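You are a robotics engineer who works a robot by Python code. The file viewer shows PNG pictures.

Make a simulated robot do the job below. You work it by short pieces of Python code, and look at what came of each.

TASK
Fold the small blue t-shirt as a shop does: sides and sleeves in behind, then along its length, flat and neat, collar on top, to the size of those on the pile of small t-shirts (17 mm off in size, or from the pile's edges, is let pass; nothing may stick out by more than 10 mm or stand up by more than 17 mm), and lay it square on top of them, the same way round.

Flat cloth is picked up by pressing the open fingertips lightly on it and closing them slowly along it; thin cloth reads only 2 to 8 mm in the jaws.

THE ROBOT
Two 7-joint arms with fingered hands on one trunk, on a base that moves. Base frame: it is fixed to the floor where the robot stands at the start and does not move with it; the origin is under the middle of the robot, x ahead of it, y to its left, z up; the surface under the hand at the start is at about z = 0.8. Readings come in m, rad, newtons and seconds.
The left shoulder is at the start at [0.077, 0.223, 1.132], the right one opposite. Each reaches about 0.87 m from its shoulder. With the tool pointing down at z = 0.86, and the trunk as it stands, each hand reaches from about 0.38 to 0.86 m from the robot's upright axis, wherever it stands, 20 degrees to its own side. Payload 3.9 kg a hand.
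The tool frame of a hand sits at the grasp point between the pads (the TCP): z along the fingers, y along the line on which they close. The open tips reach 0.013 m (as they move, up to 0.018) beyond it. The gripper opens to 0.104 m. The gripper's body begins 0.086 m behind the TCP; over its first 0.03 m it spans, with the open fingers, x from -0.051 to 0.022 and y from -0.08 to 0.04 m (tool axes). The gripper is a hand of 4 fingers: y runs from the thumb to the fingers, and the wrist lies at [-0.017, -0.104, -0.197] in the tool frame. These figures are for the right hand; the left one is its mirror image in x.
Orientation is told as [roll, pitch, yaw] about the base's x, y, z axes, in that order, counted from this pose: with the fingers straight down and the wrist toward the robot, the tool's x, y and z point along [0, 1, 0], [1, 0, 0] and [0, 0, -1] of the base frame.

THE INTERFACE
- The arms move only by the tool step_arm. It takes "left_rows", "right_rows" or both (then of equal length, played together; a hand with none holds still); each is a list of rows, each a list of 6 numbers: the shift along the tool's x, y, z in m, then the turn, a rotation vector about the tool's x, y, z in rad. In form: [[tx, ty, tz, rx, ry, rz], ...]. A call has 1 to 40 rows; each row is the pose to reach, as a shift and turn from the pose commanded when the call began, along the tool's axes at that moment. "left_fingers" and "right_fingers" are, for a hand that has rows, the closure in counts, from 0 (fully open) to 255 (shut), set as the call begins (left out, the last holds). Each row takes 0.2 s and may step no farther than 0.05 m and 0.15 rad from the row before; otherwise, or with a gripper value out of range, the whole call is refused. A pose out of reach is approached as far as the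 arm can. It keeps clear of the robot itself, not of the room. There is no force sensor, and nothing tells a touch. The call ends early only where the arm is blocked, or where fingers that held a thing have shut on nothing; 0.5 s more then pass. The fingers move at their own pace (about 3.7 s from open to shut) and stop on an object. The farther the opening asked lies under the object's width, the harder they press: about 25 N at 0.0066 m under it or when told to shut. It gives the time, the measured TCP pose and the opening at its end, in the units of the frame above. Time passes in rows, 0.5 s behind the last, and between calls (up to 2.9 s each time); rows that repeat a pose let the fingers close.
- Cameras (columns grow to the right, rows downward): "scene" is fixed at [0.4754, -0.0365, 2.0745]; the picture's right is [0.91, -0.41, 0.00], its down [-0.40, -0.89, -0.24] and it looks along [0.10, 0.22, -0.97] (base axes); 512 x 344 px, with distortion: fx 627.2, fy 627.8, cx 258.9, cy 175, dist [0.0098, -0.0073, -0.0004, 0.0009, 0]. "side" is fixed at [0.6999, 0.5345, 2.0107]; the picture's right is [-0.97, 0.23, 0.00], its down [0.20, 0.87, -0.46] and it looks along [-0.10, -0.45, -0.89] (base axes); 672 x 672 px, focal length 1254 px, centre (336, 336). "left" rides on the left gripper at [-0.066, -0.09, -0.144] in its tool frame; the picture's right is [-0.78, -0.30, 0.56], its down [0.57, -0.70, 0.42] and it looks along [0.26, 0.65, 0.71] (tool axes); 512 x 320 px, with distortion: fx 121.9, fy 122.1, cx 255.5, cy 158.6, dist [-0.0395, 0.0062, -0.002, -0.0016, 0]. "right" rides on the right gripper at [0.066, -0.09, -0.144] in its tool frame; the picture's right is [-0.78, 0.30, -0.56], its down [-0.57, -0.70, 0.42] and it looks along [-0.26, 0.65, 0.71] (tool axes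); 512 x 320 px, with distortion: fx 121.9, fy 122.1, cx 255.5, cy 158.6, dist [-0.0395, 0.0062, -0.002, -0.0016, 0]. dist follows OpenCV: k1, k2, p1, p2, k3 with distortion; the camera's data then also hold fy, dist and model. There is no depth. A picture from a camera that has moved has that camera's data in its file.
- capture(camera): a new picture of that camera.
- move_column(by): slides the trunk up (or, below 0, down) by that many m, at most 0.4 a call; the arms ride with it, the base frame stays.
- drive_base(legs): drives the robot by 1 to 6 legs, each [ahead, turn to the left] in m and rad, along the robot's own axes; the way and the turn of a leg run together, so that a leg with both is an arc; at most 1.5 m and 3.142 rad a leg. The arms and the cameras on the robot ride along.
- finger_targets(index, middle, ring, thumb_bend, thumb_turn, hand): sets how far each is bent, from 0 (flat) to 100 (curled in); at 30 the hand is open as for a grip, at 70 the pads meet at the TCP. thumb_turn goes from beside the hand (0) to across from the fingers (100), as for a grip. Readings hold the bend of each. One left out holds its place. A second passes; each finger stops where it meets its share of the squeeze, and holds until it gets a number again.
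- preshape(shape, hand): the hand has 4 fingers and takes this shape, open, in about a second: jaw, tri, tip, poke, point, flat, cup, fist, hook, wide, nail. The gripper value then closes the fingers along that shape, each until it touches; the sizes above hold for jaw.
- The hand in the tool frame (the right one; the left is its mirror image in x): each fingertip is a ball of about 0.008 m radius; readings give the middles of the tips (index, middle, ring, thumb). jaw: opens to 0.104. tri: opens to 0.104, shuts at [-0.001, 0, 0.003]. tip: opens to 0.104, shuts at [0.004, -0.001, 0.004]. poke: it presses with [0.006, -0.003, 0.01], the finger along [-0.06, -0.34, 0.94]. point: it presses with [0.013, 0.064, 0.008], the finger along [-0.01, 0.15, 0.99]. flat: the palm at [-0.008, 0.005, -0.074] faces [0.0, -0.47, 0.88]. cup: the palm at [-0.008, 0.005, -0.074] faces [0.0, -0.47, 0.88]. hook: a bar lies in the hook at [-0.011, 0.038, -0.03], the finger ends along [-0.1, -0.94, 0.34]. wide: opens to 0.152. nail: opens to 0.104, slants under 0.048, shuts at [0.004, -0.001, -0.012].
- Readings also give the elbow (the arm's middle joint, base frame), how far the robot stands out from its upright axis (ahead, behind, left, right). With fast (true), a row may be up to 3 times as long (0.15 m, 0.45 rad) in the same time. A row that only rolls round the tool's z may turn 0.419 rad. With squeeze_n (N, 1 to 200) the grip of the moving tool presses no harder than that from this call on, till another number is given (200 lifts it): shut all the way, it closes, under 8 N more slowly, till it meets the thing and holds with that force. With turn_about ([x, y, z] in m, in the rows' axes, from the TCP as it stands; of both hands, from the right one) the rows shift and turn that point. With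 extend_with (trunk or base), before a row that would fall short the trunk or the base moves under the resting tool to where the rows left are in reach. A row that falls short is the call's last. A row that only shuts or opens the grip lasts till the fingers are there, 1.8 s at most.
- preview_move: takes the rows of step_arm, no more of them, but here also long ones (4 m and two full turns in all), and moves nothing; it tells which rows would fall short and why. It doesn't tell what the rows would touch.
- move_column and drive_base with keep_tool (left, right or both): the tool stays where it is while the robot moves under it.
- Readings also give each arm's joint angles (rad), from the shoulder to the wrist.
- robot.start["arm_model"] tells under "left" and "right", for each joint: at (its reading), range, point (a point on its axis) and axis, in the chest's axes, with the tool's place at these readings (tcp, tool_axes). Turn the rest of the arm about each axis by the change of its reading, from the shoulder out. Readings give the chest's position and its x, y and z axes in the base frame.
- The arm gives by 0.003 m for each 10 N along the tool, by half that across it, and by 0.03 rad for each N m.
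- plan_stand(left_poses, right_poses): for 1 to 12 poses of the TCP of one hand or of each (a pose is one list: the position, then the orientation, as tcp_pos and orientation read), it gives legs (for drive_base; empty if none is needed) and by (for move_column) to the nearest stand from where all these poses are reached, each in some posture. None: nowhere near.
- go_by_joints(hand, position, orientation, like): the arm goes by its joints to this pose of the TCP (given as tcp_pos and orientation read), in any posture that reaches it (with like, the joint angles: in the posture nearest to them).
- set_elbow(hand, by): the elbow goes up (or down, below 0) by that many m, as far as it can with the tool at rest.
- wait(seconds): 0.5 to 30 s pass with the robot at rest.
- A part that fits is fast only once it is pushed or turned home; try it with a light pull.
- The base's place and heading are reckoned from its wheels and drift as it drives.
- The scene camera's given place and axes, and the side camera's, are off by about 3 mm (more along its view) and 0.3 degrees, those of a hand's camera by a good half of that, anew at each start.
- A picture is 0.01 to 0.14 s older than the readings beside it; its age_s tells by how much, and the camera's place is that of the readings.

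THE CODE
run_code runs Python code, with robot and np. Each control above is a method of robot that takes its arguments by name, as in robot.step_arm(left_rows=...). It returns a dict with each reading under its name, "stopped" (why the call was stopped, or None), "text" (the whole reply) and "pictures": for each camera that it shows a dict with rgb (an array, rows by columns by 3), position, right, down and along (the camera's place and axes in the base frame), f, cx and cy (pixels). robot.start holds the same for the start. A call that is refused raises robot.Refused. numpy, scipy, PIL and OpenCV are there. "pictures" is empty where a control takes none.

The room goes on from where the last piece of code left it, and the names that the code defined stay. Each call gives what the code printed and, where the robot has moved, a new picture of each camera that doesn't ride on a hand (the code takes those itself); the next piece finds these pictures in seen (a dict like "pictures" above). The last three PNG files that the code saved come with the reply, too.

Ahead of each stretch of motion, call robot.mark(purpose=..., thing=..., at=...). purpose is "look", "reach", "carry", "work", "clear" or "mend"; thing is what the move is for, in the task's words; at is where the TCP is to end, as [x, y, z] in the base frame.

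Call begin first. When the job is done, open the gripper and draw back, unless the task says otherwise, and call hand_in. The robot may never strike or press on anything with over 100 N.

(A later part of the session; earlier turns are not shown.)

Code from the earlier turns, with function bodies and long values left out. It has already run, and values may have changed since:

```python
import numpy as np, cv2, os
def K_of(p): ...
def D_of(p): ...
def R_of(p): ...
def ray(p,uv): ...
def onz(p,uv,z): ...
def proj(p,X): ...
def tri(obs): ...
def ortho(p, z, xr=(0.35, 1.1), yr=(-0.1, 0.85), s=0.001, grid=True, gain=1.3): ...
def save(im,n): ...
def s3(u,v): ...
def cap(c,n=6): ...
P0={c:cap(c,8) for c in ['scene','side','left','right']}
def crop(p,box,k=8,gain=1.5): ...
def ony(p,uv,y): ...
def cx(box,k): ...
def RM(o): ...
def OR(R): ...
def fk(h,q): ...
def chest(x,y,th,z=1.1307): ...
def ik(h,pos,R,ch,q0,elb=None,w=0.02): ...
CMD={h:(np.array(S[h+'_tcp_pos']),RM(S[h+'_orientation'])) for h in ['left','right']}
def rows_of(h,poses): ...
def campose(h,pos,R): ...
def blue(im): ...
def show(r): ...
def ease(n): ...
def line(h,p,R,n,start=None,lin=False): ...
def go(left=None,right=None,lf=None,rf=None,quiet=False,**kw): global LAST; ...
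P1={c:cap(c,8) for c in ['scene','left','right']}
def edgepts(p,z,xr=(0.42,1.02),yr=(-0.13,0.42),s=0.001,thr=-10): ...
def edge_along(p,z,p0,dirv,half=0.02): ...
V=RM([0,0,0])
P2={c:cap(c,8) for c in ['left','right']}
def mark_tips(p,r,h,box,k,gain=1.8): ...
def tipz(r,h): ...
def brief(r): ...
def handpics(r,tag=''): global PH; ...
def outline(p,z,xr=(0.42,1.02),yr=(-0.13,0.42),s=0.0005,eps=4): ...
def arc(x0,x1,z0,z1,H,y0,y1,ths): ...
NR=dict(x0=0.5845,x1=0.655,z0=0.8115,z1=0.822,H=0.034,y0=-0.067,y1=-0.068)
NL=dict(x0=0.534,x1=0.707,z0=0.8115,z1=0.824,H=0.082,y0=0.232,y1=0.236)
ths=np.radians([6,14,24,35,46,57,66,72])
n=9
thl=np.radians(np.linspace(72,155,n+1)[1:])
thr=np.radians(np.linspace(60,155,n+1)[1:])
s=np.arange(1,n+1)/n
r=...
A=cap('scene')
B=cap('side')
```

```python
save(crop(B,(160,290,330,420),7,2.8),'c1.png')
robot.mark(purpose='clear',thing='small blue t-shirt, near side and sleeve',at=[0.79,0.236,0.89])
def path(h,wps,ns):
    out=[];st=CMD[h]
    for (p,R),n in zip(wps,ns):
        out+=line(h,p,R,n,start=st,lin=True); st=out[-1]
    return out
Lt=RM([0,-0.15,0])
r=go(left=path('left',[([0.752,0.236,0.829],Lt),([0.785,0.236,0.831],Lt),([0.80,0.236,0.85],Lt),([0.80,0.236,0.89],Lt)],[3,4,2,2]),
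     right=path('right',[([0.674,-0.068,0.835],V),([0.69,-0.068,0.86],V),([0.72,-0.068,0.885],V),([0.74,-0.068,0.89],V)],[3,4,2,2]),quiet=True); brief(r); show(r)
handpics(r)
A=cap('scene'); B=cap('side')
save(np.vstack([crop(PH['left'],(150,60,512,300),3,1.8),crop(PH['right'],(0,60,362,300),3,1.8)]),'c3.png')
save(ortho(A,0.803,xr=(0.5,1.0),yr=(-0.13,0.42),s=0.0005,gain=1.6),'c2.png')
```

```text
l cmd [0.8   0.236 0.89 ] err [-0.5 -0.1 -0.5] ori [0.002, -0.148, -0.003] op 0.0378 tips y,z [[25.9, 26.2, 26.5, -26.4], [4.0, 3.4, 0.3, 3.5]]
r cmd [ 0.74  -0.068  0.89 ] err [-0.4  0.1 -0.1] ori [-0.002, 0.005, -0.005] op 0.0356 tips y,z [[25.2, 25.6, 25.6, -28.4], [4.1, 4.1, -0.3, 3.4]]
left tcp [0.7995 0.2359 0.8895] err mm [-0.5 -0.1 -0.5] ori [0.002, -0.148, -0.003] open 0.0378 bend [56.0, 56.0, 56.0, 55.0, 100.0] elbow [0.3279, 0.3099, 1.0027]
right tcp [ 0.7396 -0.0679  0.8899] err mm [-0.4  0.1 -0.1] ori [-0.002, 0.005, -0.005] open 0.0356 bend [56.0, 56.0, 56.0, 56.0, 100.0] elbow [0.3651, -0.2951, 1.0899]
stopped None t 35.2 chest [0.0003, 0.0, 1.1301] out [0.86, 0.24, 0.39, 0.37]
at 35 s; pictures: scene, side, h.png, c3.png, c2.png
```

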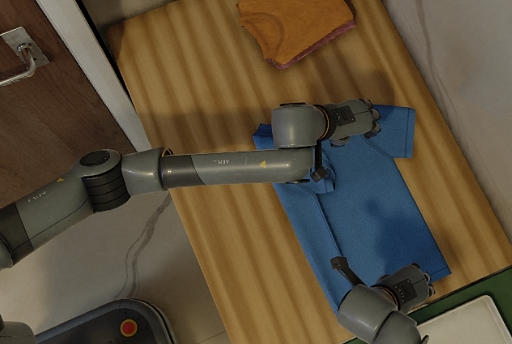

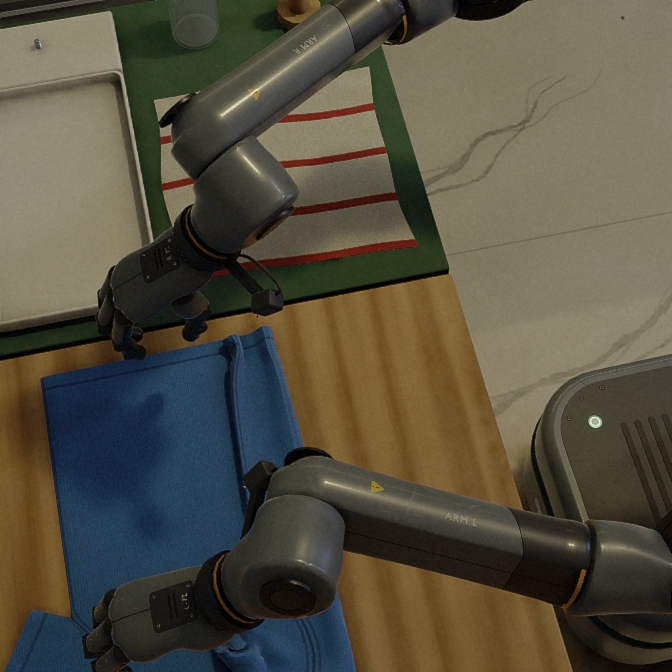

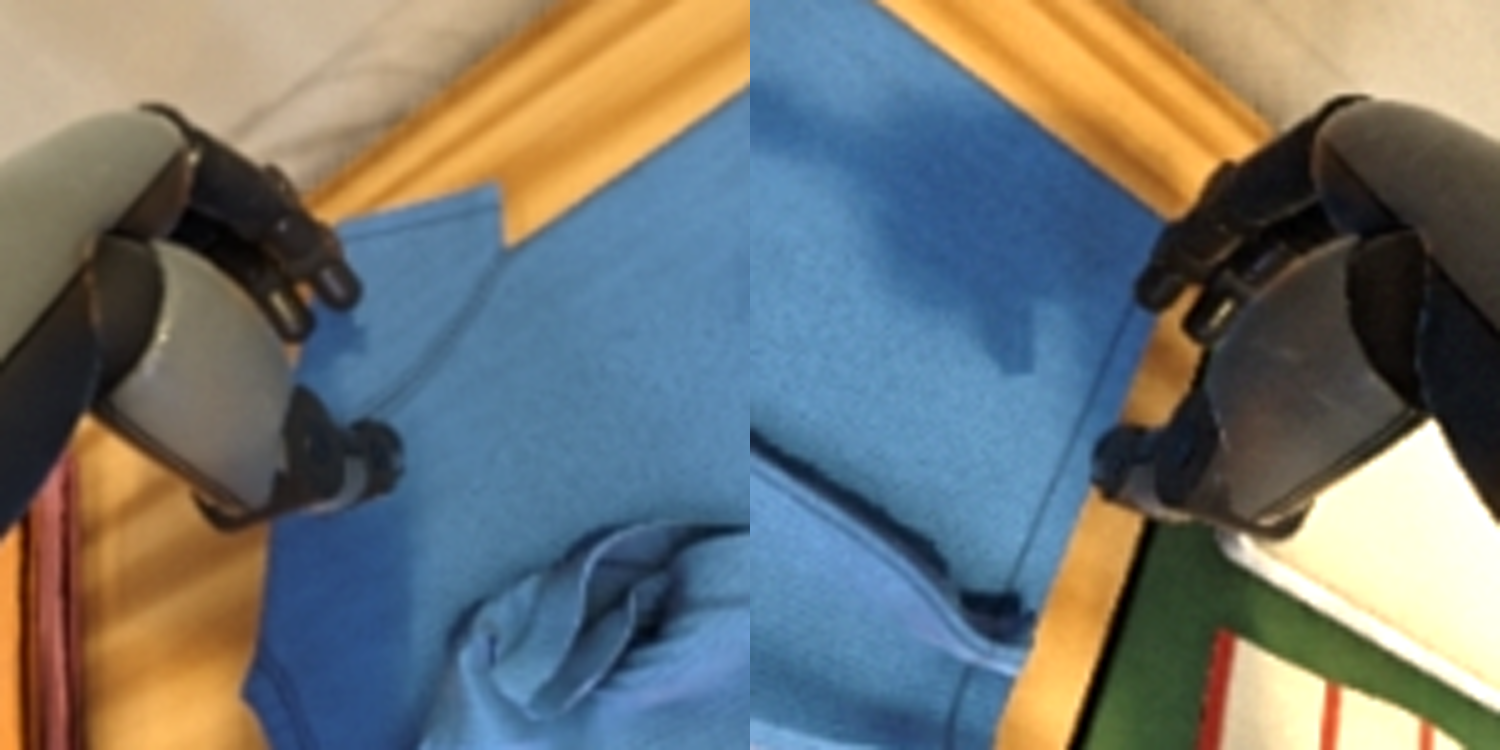

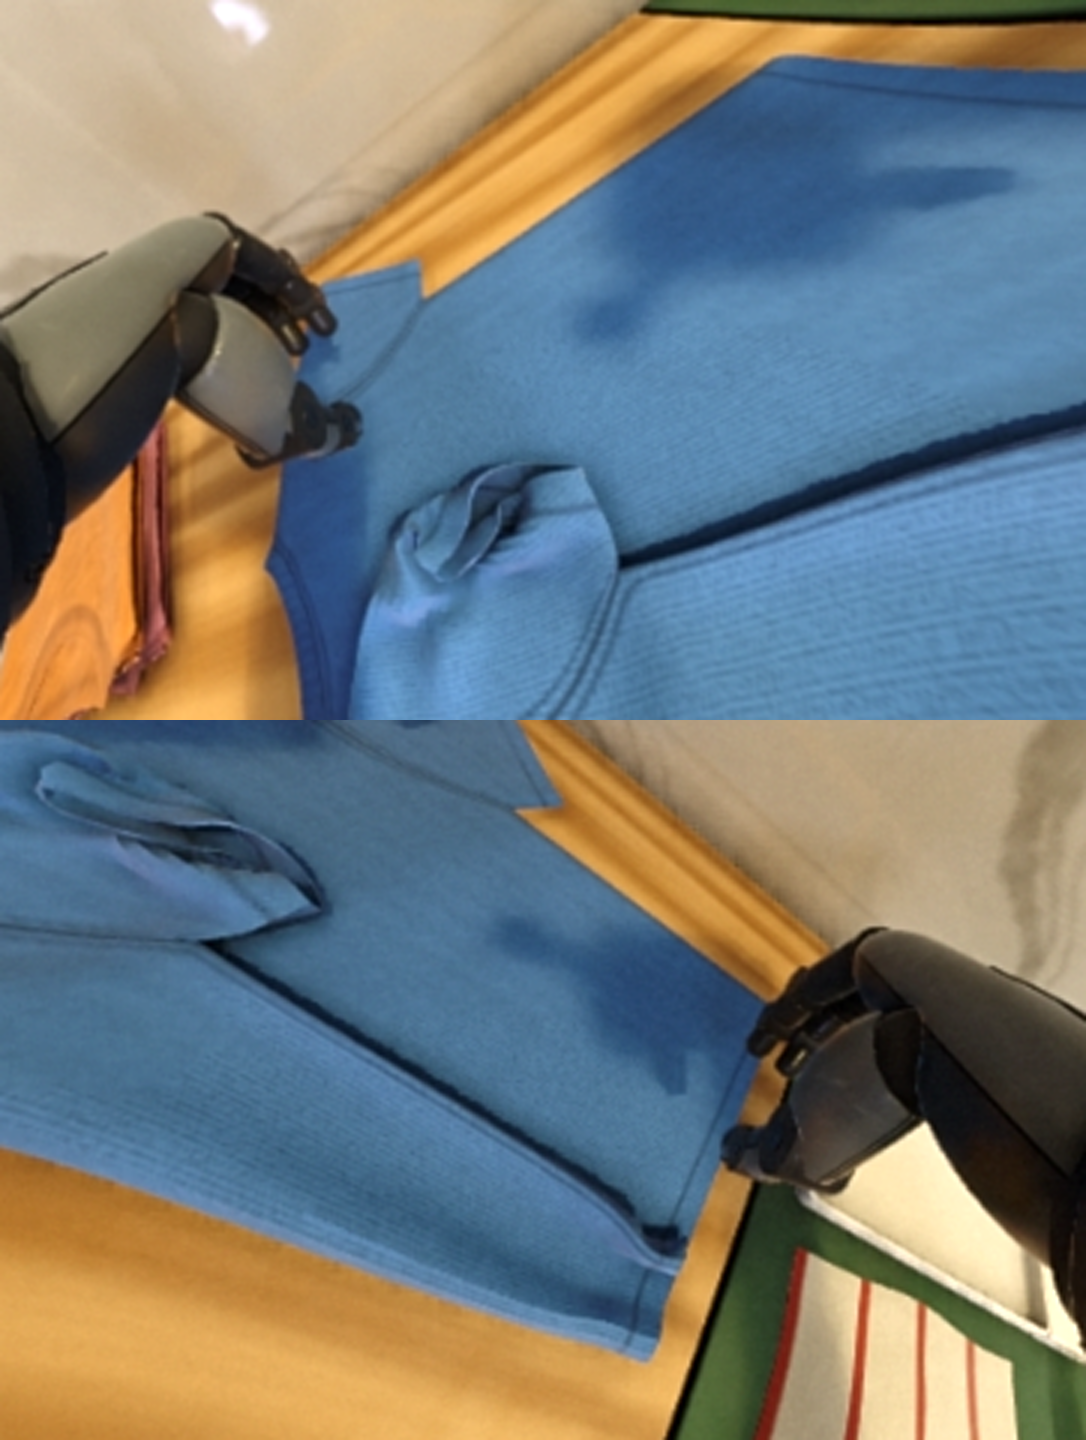

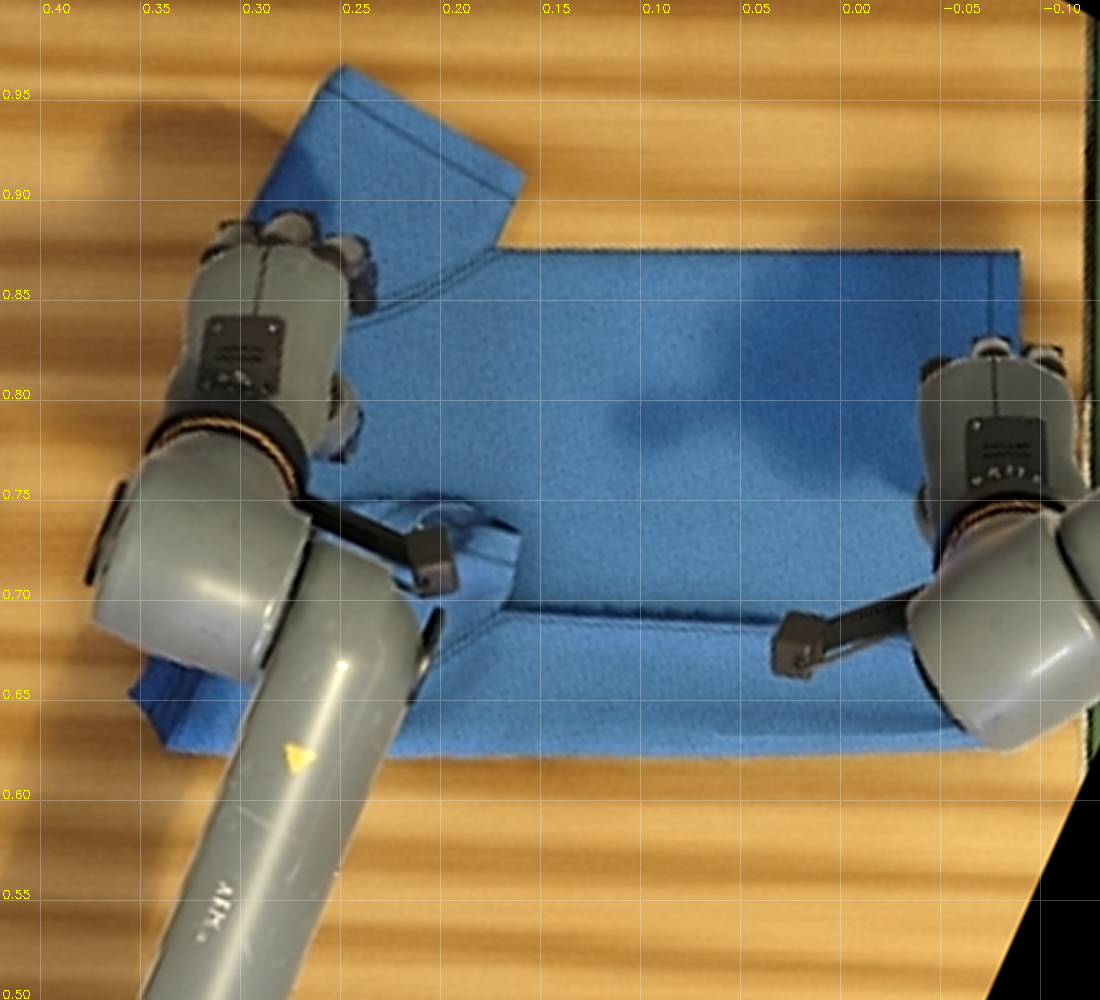

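```python
save(crop(B,(160,290,330,420),7,2.8),'c1.png')
save(crop(B,(170,600,330,672),7,2.8),'c2.png')
save(np.hstack([crop(PH['left'],(260,195,360,275),7,1.7),crop(PH['right'],(0,55,115,135),7,1.7)]),'c3.png')
```

```text
at 35 s; pictures: c1.png, c2.png, c3.png
```

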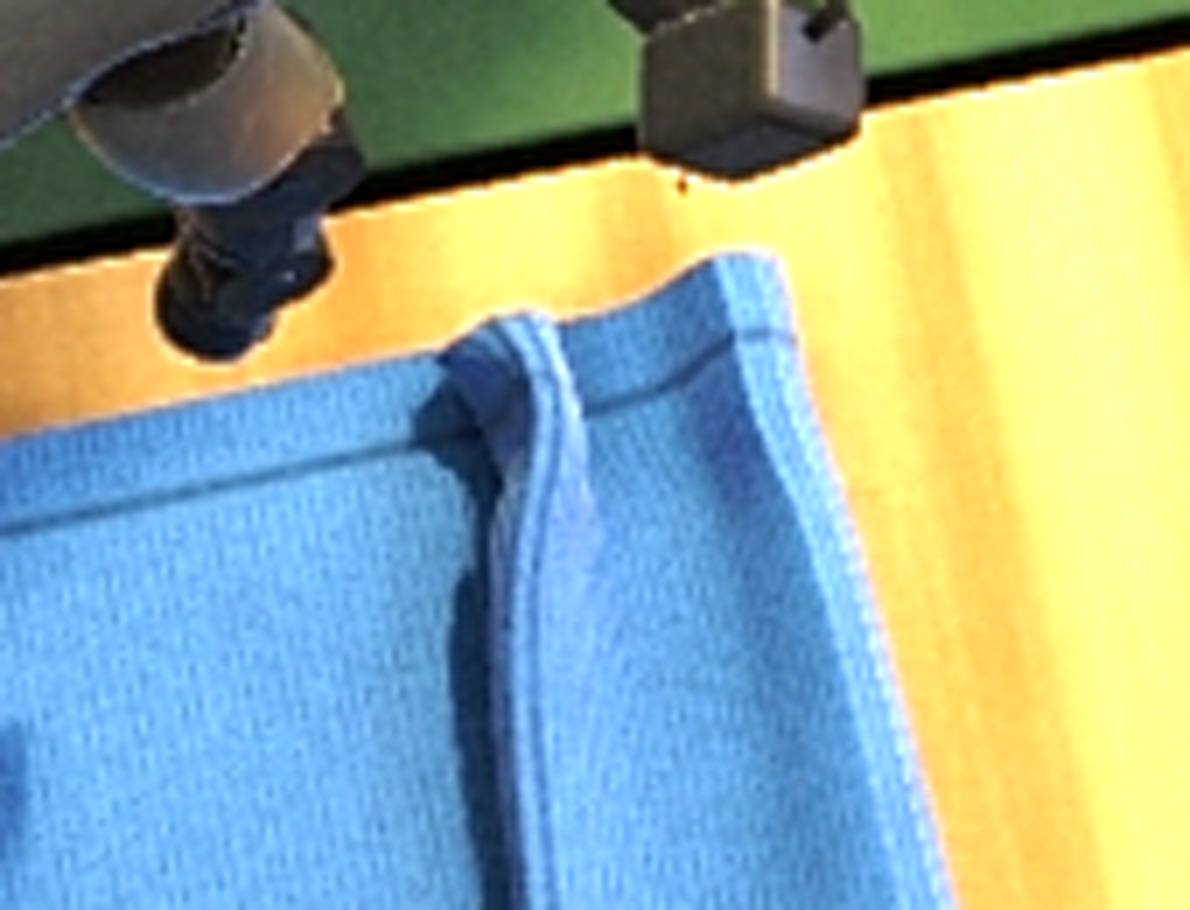

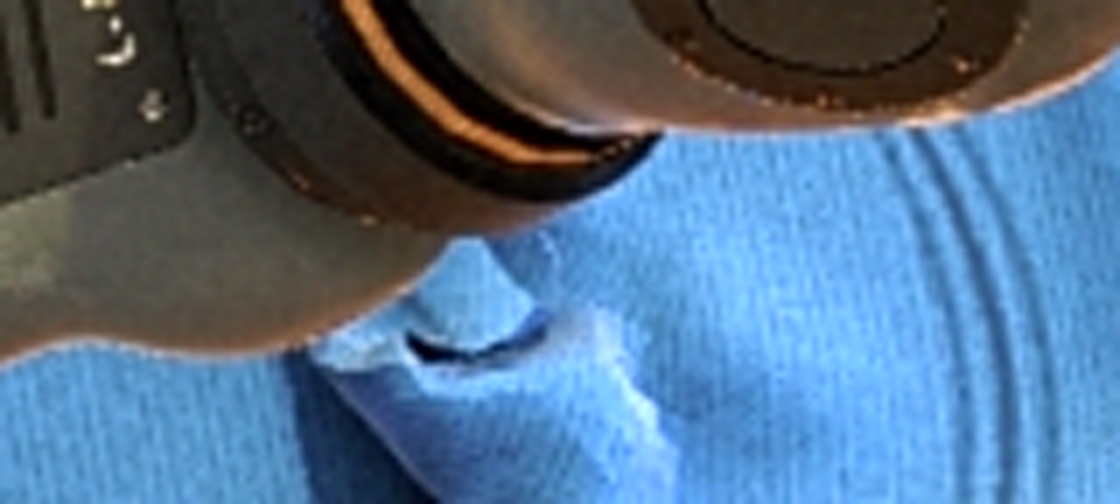

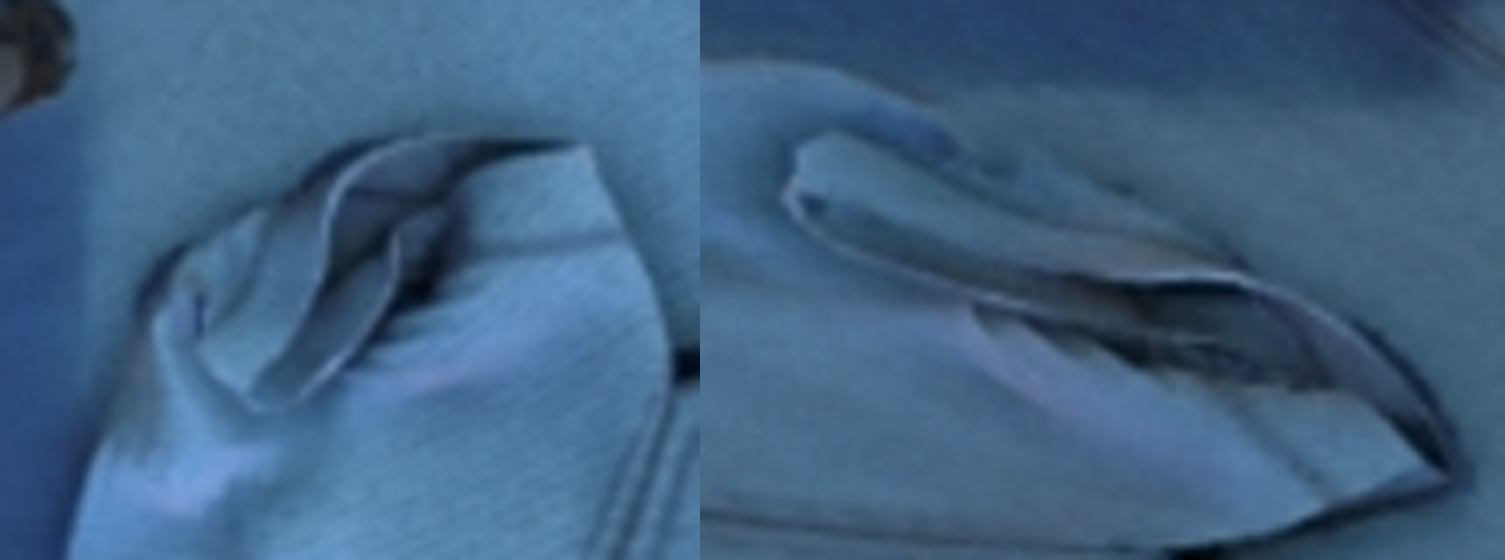

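```python
lc=cx((260,195),7); rc=lambda u,v: cx((0,55),7)(u-700,v); s1=cx((160,290),7); s2=cx((170,600),7)
Lq,Rq=PH['left'],PH['right']
print('sleeve tip',tri([(Lq,lc(262,408)),(Rq,rc(790,200))]),tri([(Lq,lc(262,408)),(B,s2(545,310))]),tri([(Rq,rc(790,200)),(B,s2(545,310))]))
print('sleeve low corner',tri([(Lq,lc(585,148)),(Rq,rc(1447,478))]))
print('mouth top',tri([(Lq,lc(345,175)),(Rq,rc(1240,277))]))
print('pit',tri([(Lq,lc(670,360)),(Rq,rc(1180,548))]))
def rr(u,v): return ((u+0.5)/3-0.5,(v-720+0.5)/3-0.5+60)
print('hem curl',tri([(Rq,rr(685,1266)),(B,s1(525,315))]))
print('hem fold top',tri([(Rq,rr(660,1340)),(B,s1(720,255))]))
print('hem far corner',tri([(Lq,((783)/3+150,56/3+60)),(B,(42,378))]))
save(crop(Rq,(150,190,250,290),10,1.7),'c3.png')
```

```text
sleeve tip (array([0.7199, 0.2487, 0.7994]), [0.0015, 0.0015]) (array([0.716 , 0.239 , 0.8262]), [0.0013, 0.0013]) (array([0.7176, 0.2351, 0.812 ]), [0.0001, 0.0001])
sleeve low corner (array([0.7379, 0.1634, 0.796 ]), [0.0011, 0.0011])
mouth top (array([0.7483, 0.208 , 0.8091]), [0.0006, 0.0006])
pit (array([0.7012, 0.1739, 0.7947]), [0.0003, 0.0003])
hem curl (array([ 0.6673, -0.0978,  0.8072]), [0.0012, 0.0012])
hem fold top (array([ 0.6346, -0.1027,  0.8027]), [0.0003, 0.0003])
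hem far corner (array([ 0.8821, -0.0976,  0.786 ]), [0.006, 0.006])
at 35 s; pictures: c3.png
```

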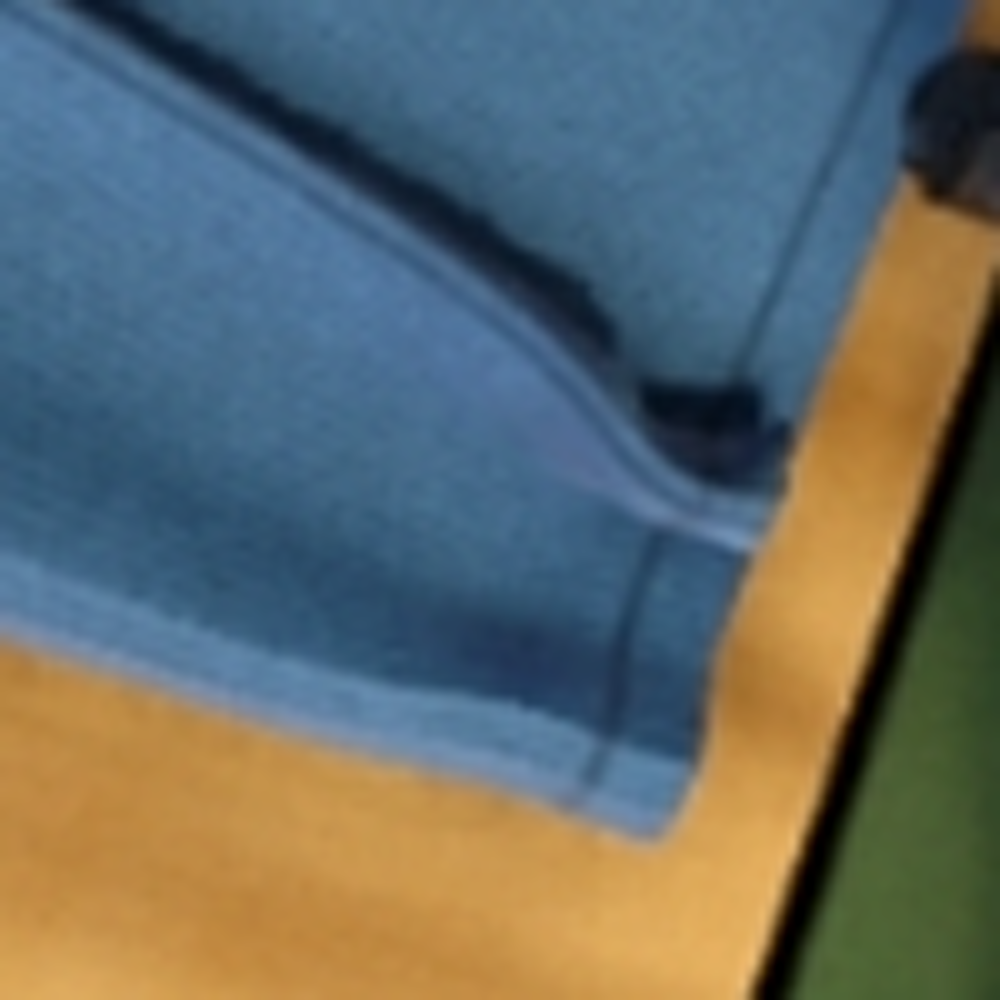

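```python
robot.mark(purpose='work',thing='small blue t-shirt, smoothing the near sleeve and hem corner',at=[0.735,0.228,0.812])
Lp=RM([0,-0.045,0]); Rp=RM([0,-0.05,0])
l1=line('left',[0.694,0.228,0.84],Lp,7); l2=line('left',[0.694,0.228,0.8125],Lp,4,start=l1[-1])
r1=line('right',[0.650,-0.068,0.84],Rp,7); r2=line('right',[0.650,-0.068,0.8125],Rp,4,start=r1[-1])
r=go(left=l1+l2,right=r1+r2,lf=250,rf=250,quiet=True); brief(r)
handpics(r,'0')
```

```text
l cmd [0.694  0.228  0.8125] err [-0.8 -0.5  0.5] ori [-0.002, -0.044, -0.002] op 0.0029 tips y,z [[8.7, 9.2, 9.2, -8.6], [4.5, 3.8, -0.1, 3.3]]
r cmd [ 0.65   -0.068   0.8125] err [-0.9  0.3  1.8] ori [0.0, -0.049, -0.003] op 0.0014 tips y,z [[8.7, 9.8, 8.8, -10.3], [3.5, 4.5, -0.2, 3.7]]
at 38 s; pictures: scene, side, h0.png
```

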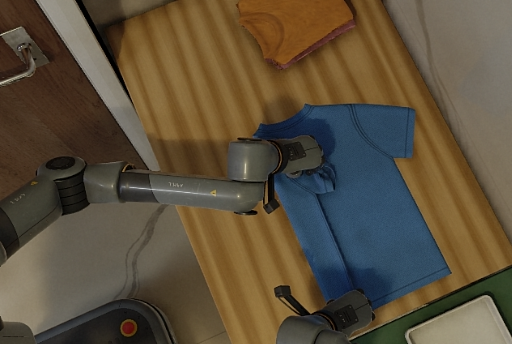

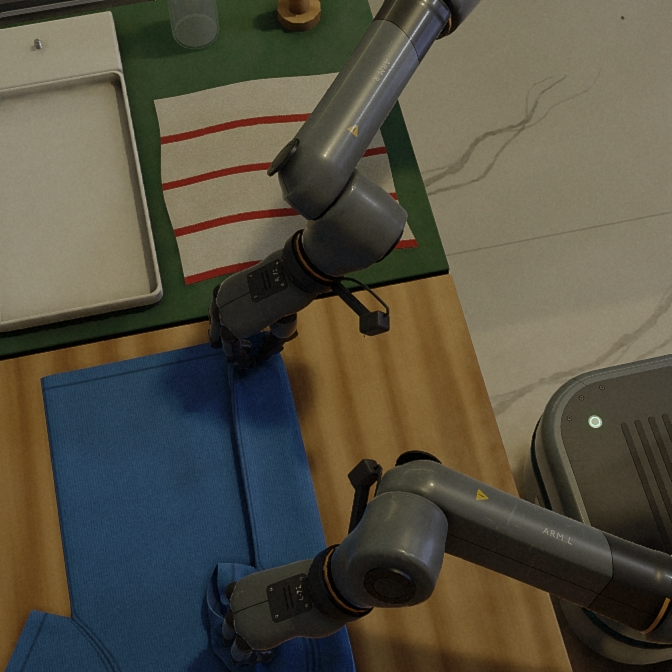

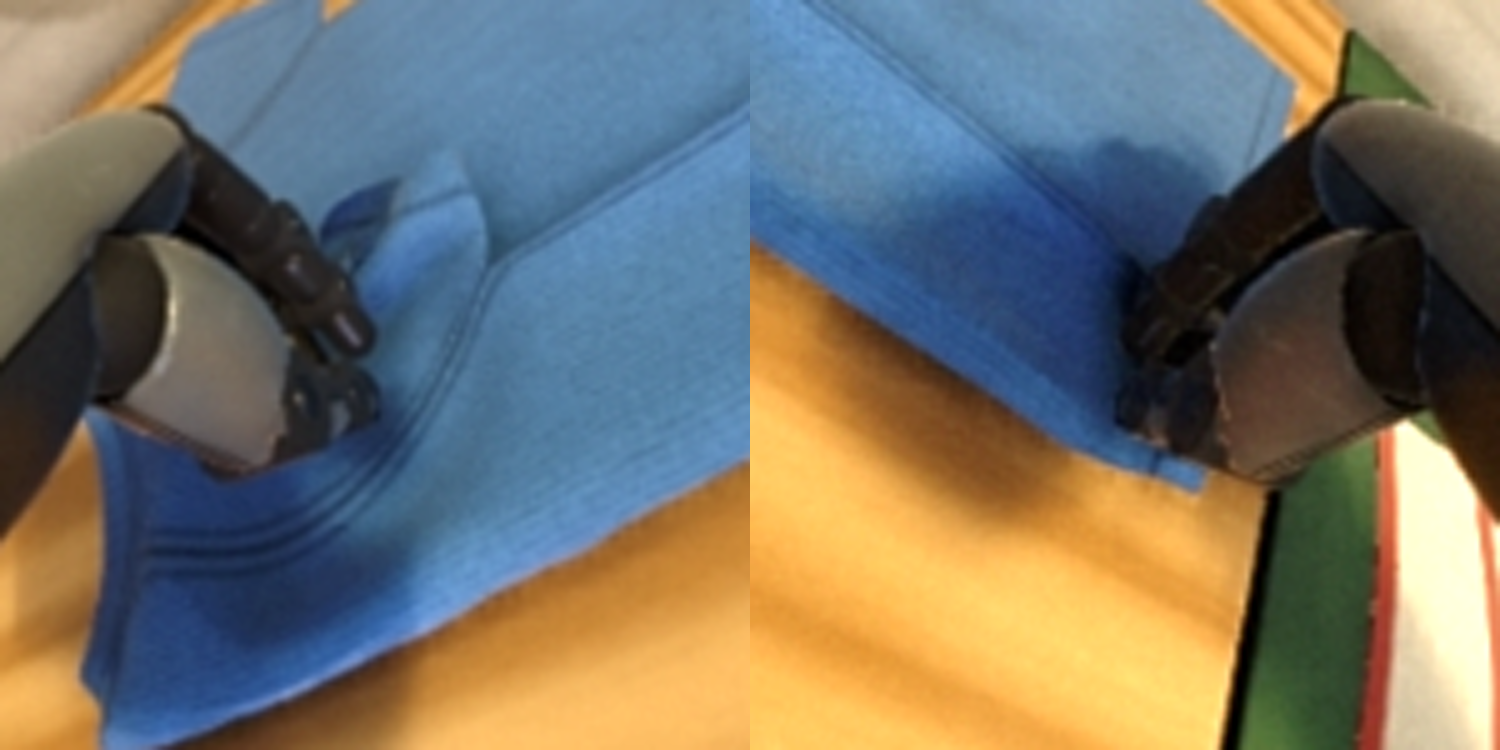

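```python
k=np.arange(1,17)
r=go(left=[(np.array([0.694+0.043*min(i/15.2,1),0.228,0.8118-0.0008*i/16]),Lp) for i in k],right=[(np.array([0.650+0.026*min(i/9.4,1),-0.068,0.8125]),Rp) for i in k],lf=40,rf=120,quiet=True); brief(r)
handpics(r,'1')
B=cap('side'); save(crop(B,(130,290,380,672),3,2.5),'c1.png')
```

```text
l cmd [0.737 0.228 0.811] err [-1.  -0.3  1.7] ori [-0.003, -0.038, 0.0] op 0.0886 tips y,z [[51.8, 51.9, 50.5, -52.3], [4.3, 4.7, -0.4, 3.0]]
r cmd [ 0.676  -0.068   0.8125] err [-0.6 -0.1  1. ] ori [0.0, -0.049, -0.005] op 0.0551 tips y,z [[34.5, 36.5, 34.6, -35.8], [4.5, 4.5, 0.1, 3.1]]
at 42 s; pictures: scene, side, h1.png, c1.png
```

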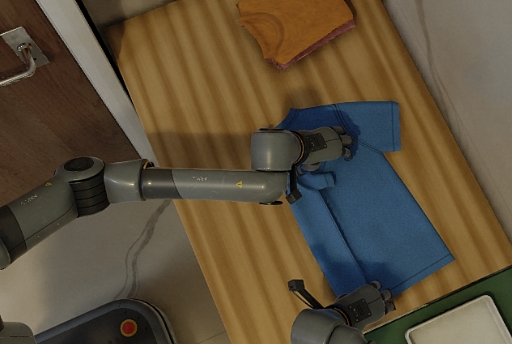

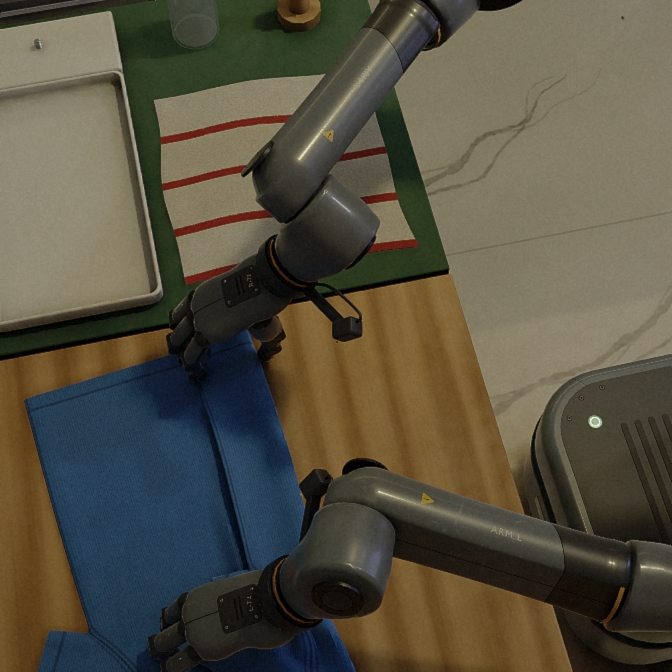

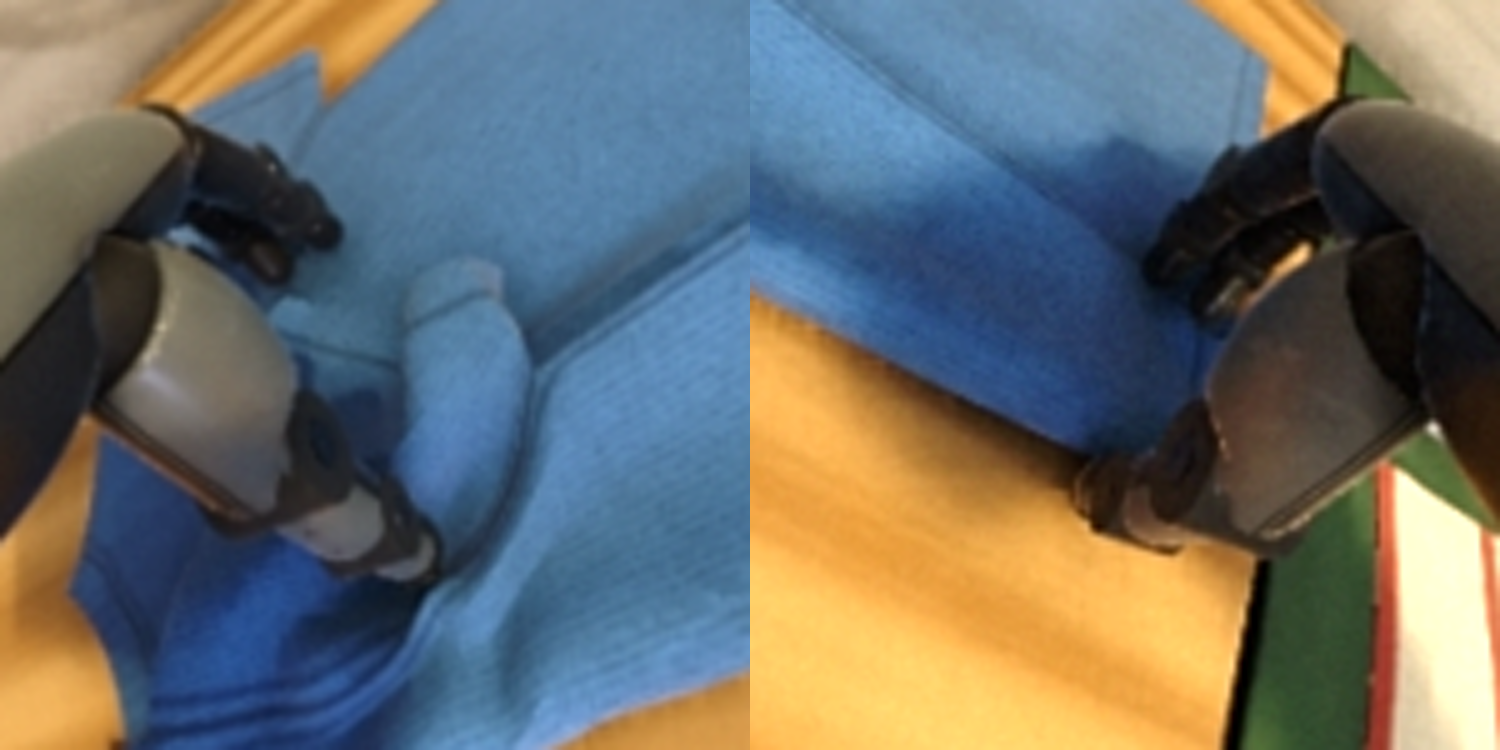

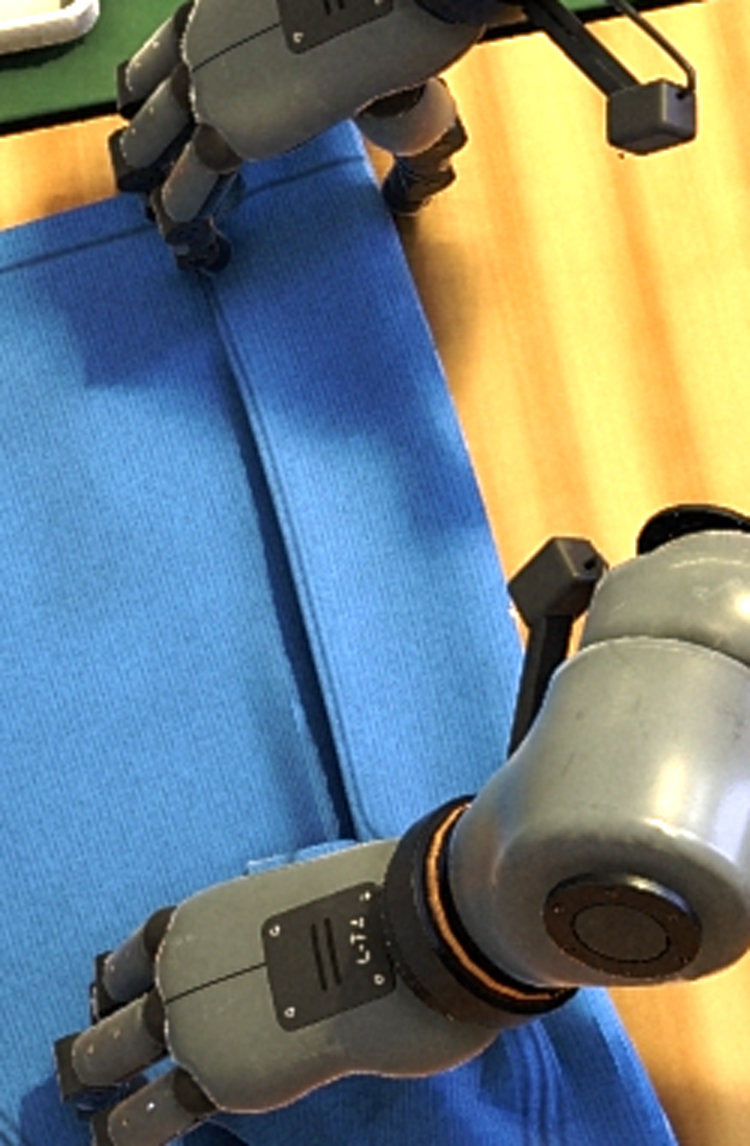

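```python
robot.mark(purpose='clear',thing='small blue t-shirt',at=[0.76,0.228,0.90])
r=go(left=path('left',[([0.737,0.228,0.835],Lp),([0.78,0.228,0.91],RM([0,-0.15,0]))],[3,4]),right=path('right',[([0.676,-0.068,0.835],Rp),([0.74,-0.08,0.91],RM([0,-0.1,0]))],[3,4]),lf=135,rf=150,quiet=True); brief(r)
handpics(r)
A=cap('scene'); B=cap('side')
save(np.vstack([crop(PH['left'],(150,80,512,320),3,1.8),crop(PH['right'],(0,60,362,300),3,1.8)]),'c3.png')
save(ortho(A,0.803,xr=(0.5,1.0),yr=(-0.13,0.42),s=0.0005,gain=1.6),'c2.png')
save(ortho(PH['left'],0.80,xr=(0.5,1.0),yr=(-0.13,0.42),s=0.0005,gain=1.6),'c1.png')
```

```text
time: 43.0
left_tcp_pos: [0.7515, 0.2275, 0.8601]
left_orientation: [-0.002, -0.08, 0.0]
left_opening: 0.049
left_shape: jaw
left_bend: [51.0, 51.0, 51.0, 51.0, 100.0]
left_fingertips: [[-0.0105, 0.0321, 0.0039], [0.0117, 0.0327, 0.0037], [0.0319, 0.0328, -0.0001], [-0.0003, -0.0322, 0.003]]
left_joint angles: [0.763, 0.534, -0.469, 1.312, 0.456, -1.148, 0.518]
left_elbow: [0.3, 0.3279, 0.973]
right_tcp_pos: [0.6975, -0.0715, 0.8597]
right_orientation: [0.004, -0.066, -0.005]
right_opening: 0.0418
right_shape: jaw
right_bend: [54.0, 54.0, 53.0, 54.0, 100.0]
right_fingertips: [[0.0088, 0.0288, 0.0035], [-0.0104, 0.0292, 0.0037], [-0.0318, 0.0282, -0.0001], [0.0003, -0.0306, 0.0025]]
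right_joint angles: [1.124, 0.705, -0.969, 1.304, -2.377, 1.117, -2.288]
right_elbow: [0.3442, -0.3379, 1.0688]
left joints allow a turn about the tool's z of: [1.222, -1.396]
right joints allow a turn about the tool's z of: [1.396, -0.524]
trunk travel left (down, up): [-0.583, 0.357]
robot x, y, heading: [0.0021, 0.0006, -0.0]
stands out: [0.82, 0.24, 0.4, 0.41]
chest position: [0.0002, -0.0001, 1.1301]
chest axes: [[1.0, 0.0, -0.0002], [0.0, 1.0, 0.0], [0.0002, 0.0, 1.0]]
stopped in row 5 (right hand): the held thing left the tool; the commanded pose is now the measured one
l cmd [0.7515 0.2275 0.8601] err [0. 0. 0.] ori [-0.002, -0.08, 0.0] op 0.049 tips y,z [[32.1, 32.7, 32.8, -32.2], [3.9, 3.7, -0.1, 3.0]]
r cmd [ 0.6975 -0.0715  0.8597] err [0. 0. 0.] ori [0.004, -0.066, -0.005] op 0.0418 tips y,z [[28.8, 29.2, 28.2, -30.6], [3.5, 3.7, -0.1, 2.5]]
at 43 s; pictures: scene, side, c3.png, c2.png, c1.png
```

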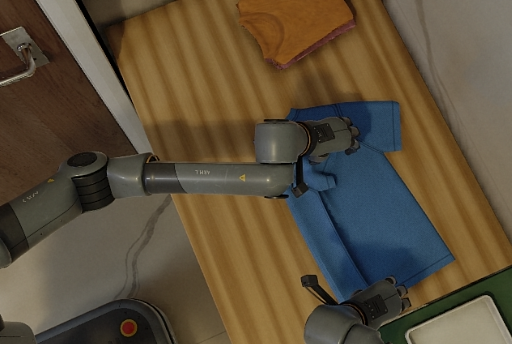

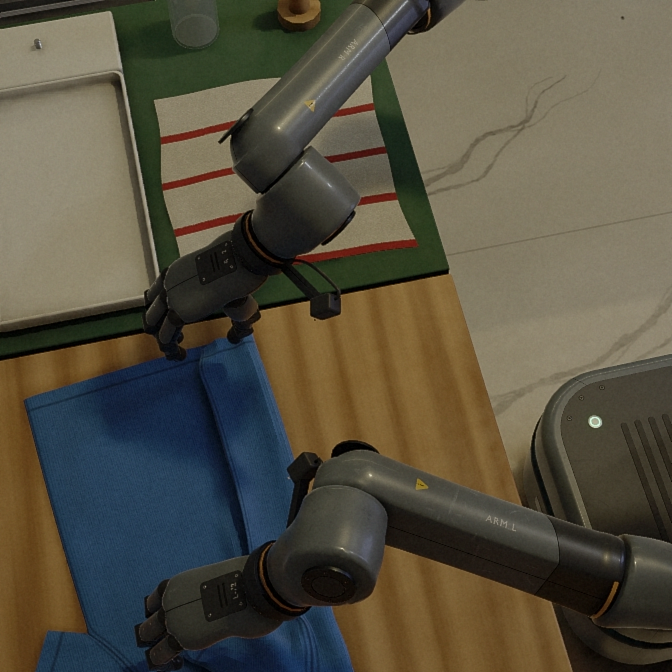

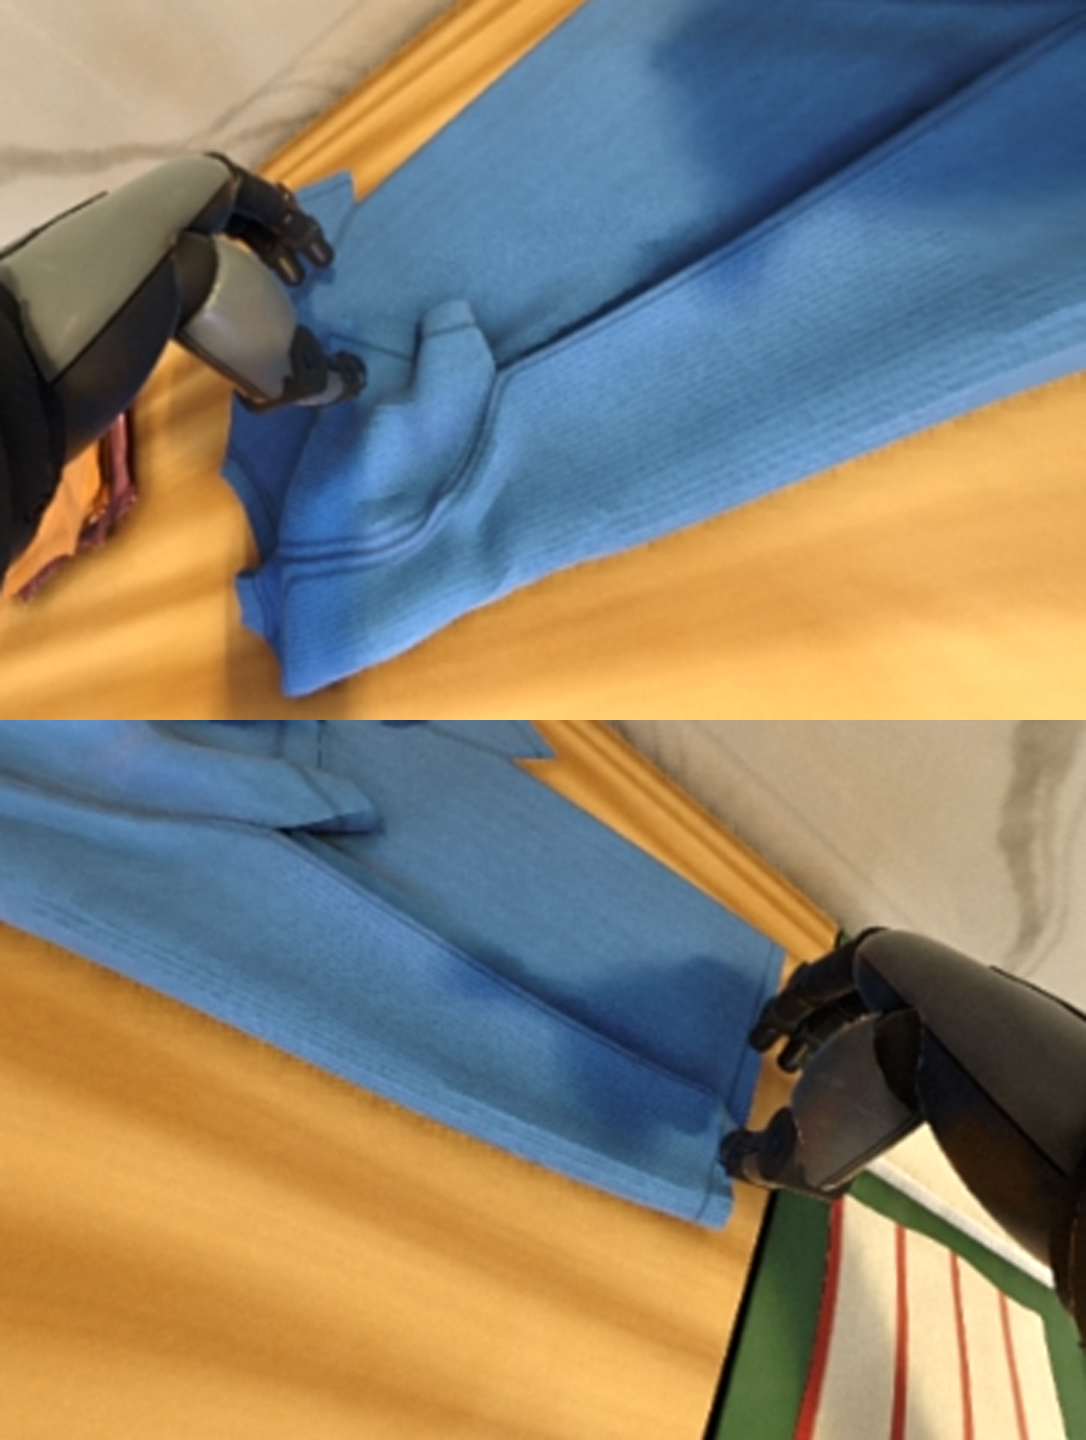

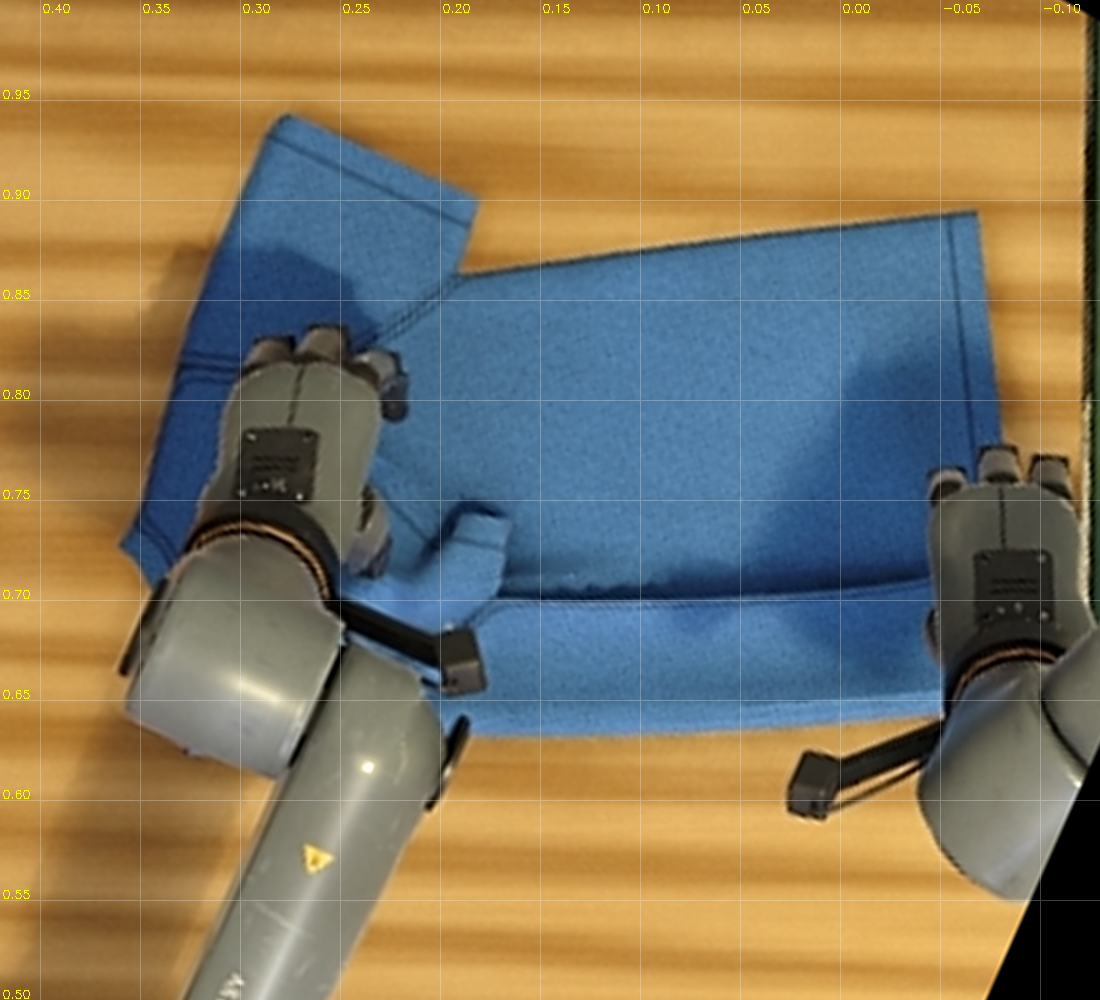

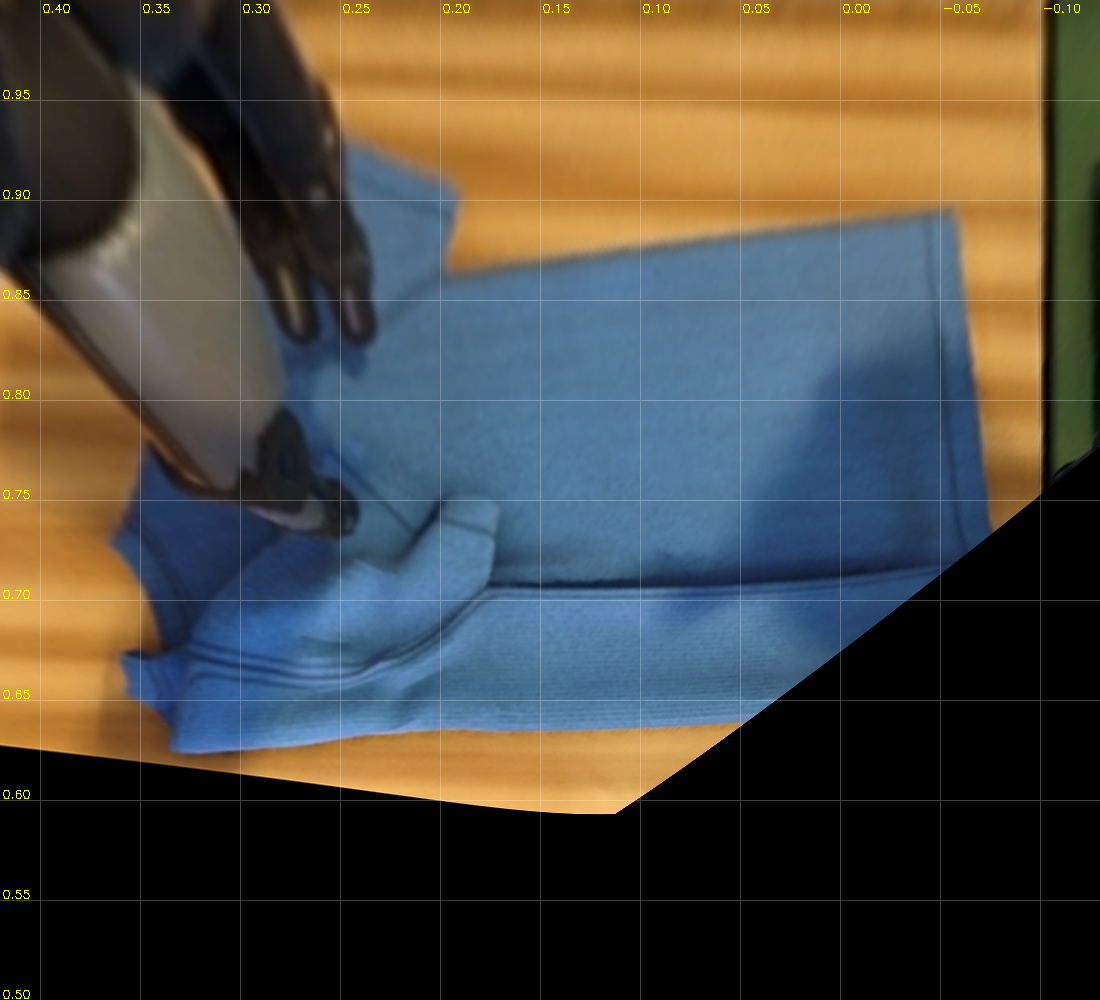

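```python
a=ortho(P0['side'],0.15,xr=(-0.1,0.55),yr=(-0.35,0.35),s=0.0012,gain=1.8); b=ortho(P0['scene'],0.15,xr=(-0.1,0.55),yr=(-0.35,0.35),s=0.0012,gain=1.8); c=ortho(P1['left'],0.15,xr=(-0.1,0.55),yr=(-0.35,0.35),s=0.0012,gain=1.8)
save(np.hstack([a,b,c]),'c1.png')
save(crop(P2['left'],(250,120,512,320),5,1.5),'c2.png')
print('bottle',onz(P0['side'],(194,30),0.8),tri([(P0['side'],(194,28)),(P0['right'],s3(875,733))]),'top',onz(P0['right'],s3(965,740),0.95),onz(P0['right'],s3(965,740),1.0))
print('post',onz(A:=B,(298,15),0.81),onz(P0['right'],s3(858,853),0.81),onz(P0['right'],s3(930,880),0.95))
```

```text
bottle [ 0.6349 -0.5308  0.8   ] (array([ 0.6331, -0.5371,  0.8005]), [0.003, 0.003]) top [ 0.6305 -0.5282  0.95  ] [ 0.6108 -0.4498  1.    ]
post [ 0.5055 -0.5165  0.81  ] [ 0.4975 -0.5244  0.81  ] [ 0.5016 -0.47    0.95  ]
at 43 s; pictures: c1.png, c2.png
```

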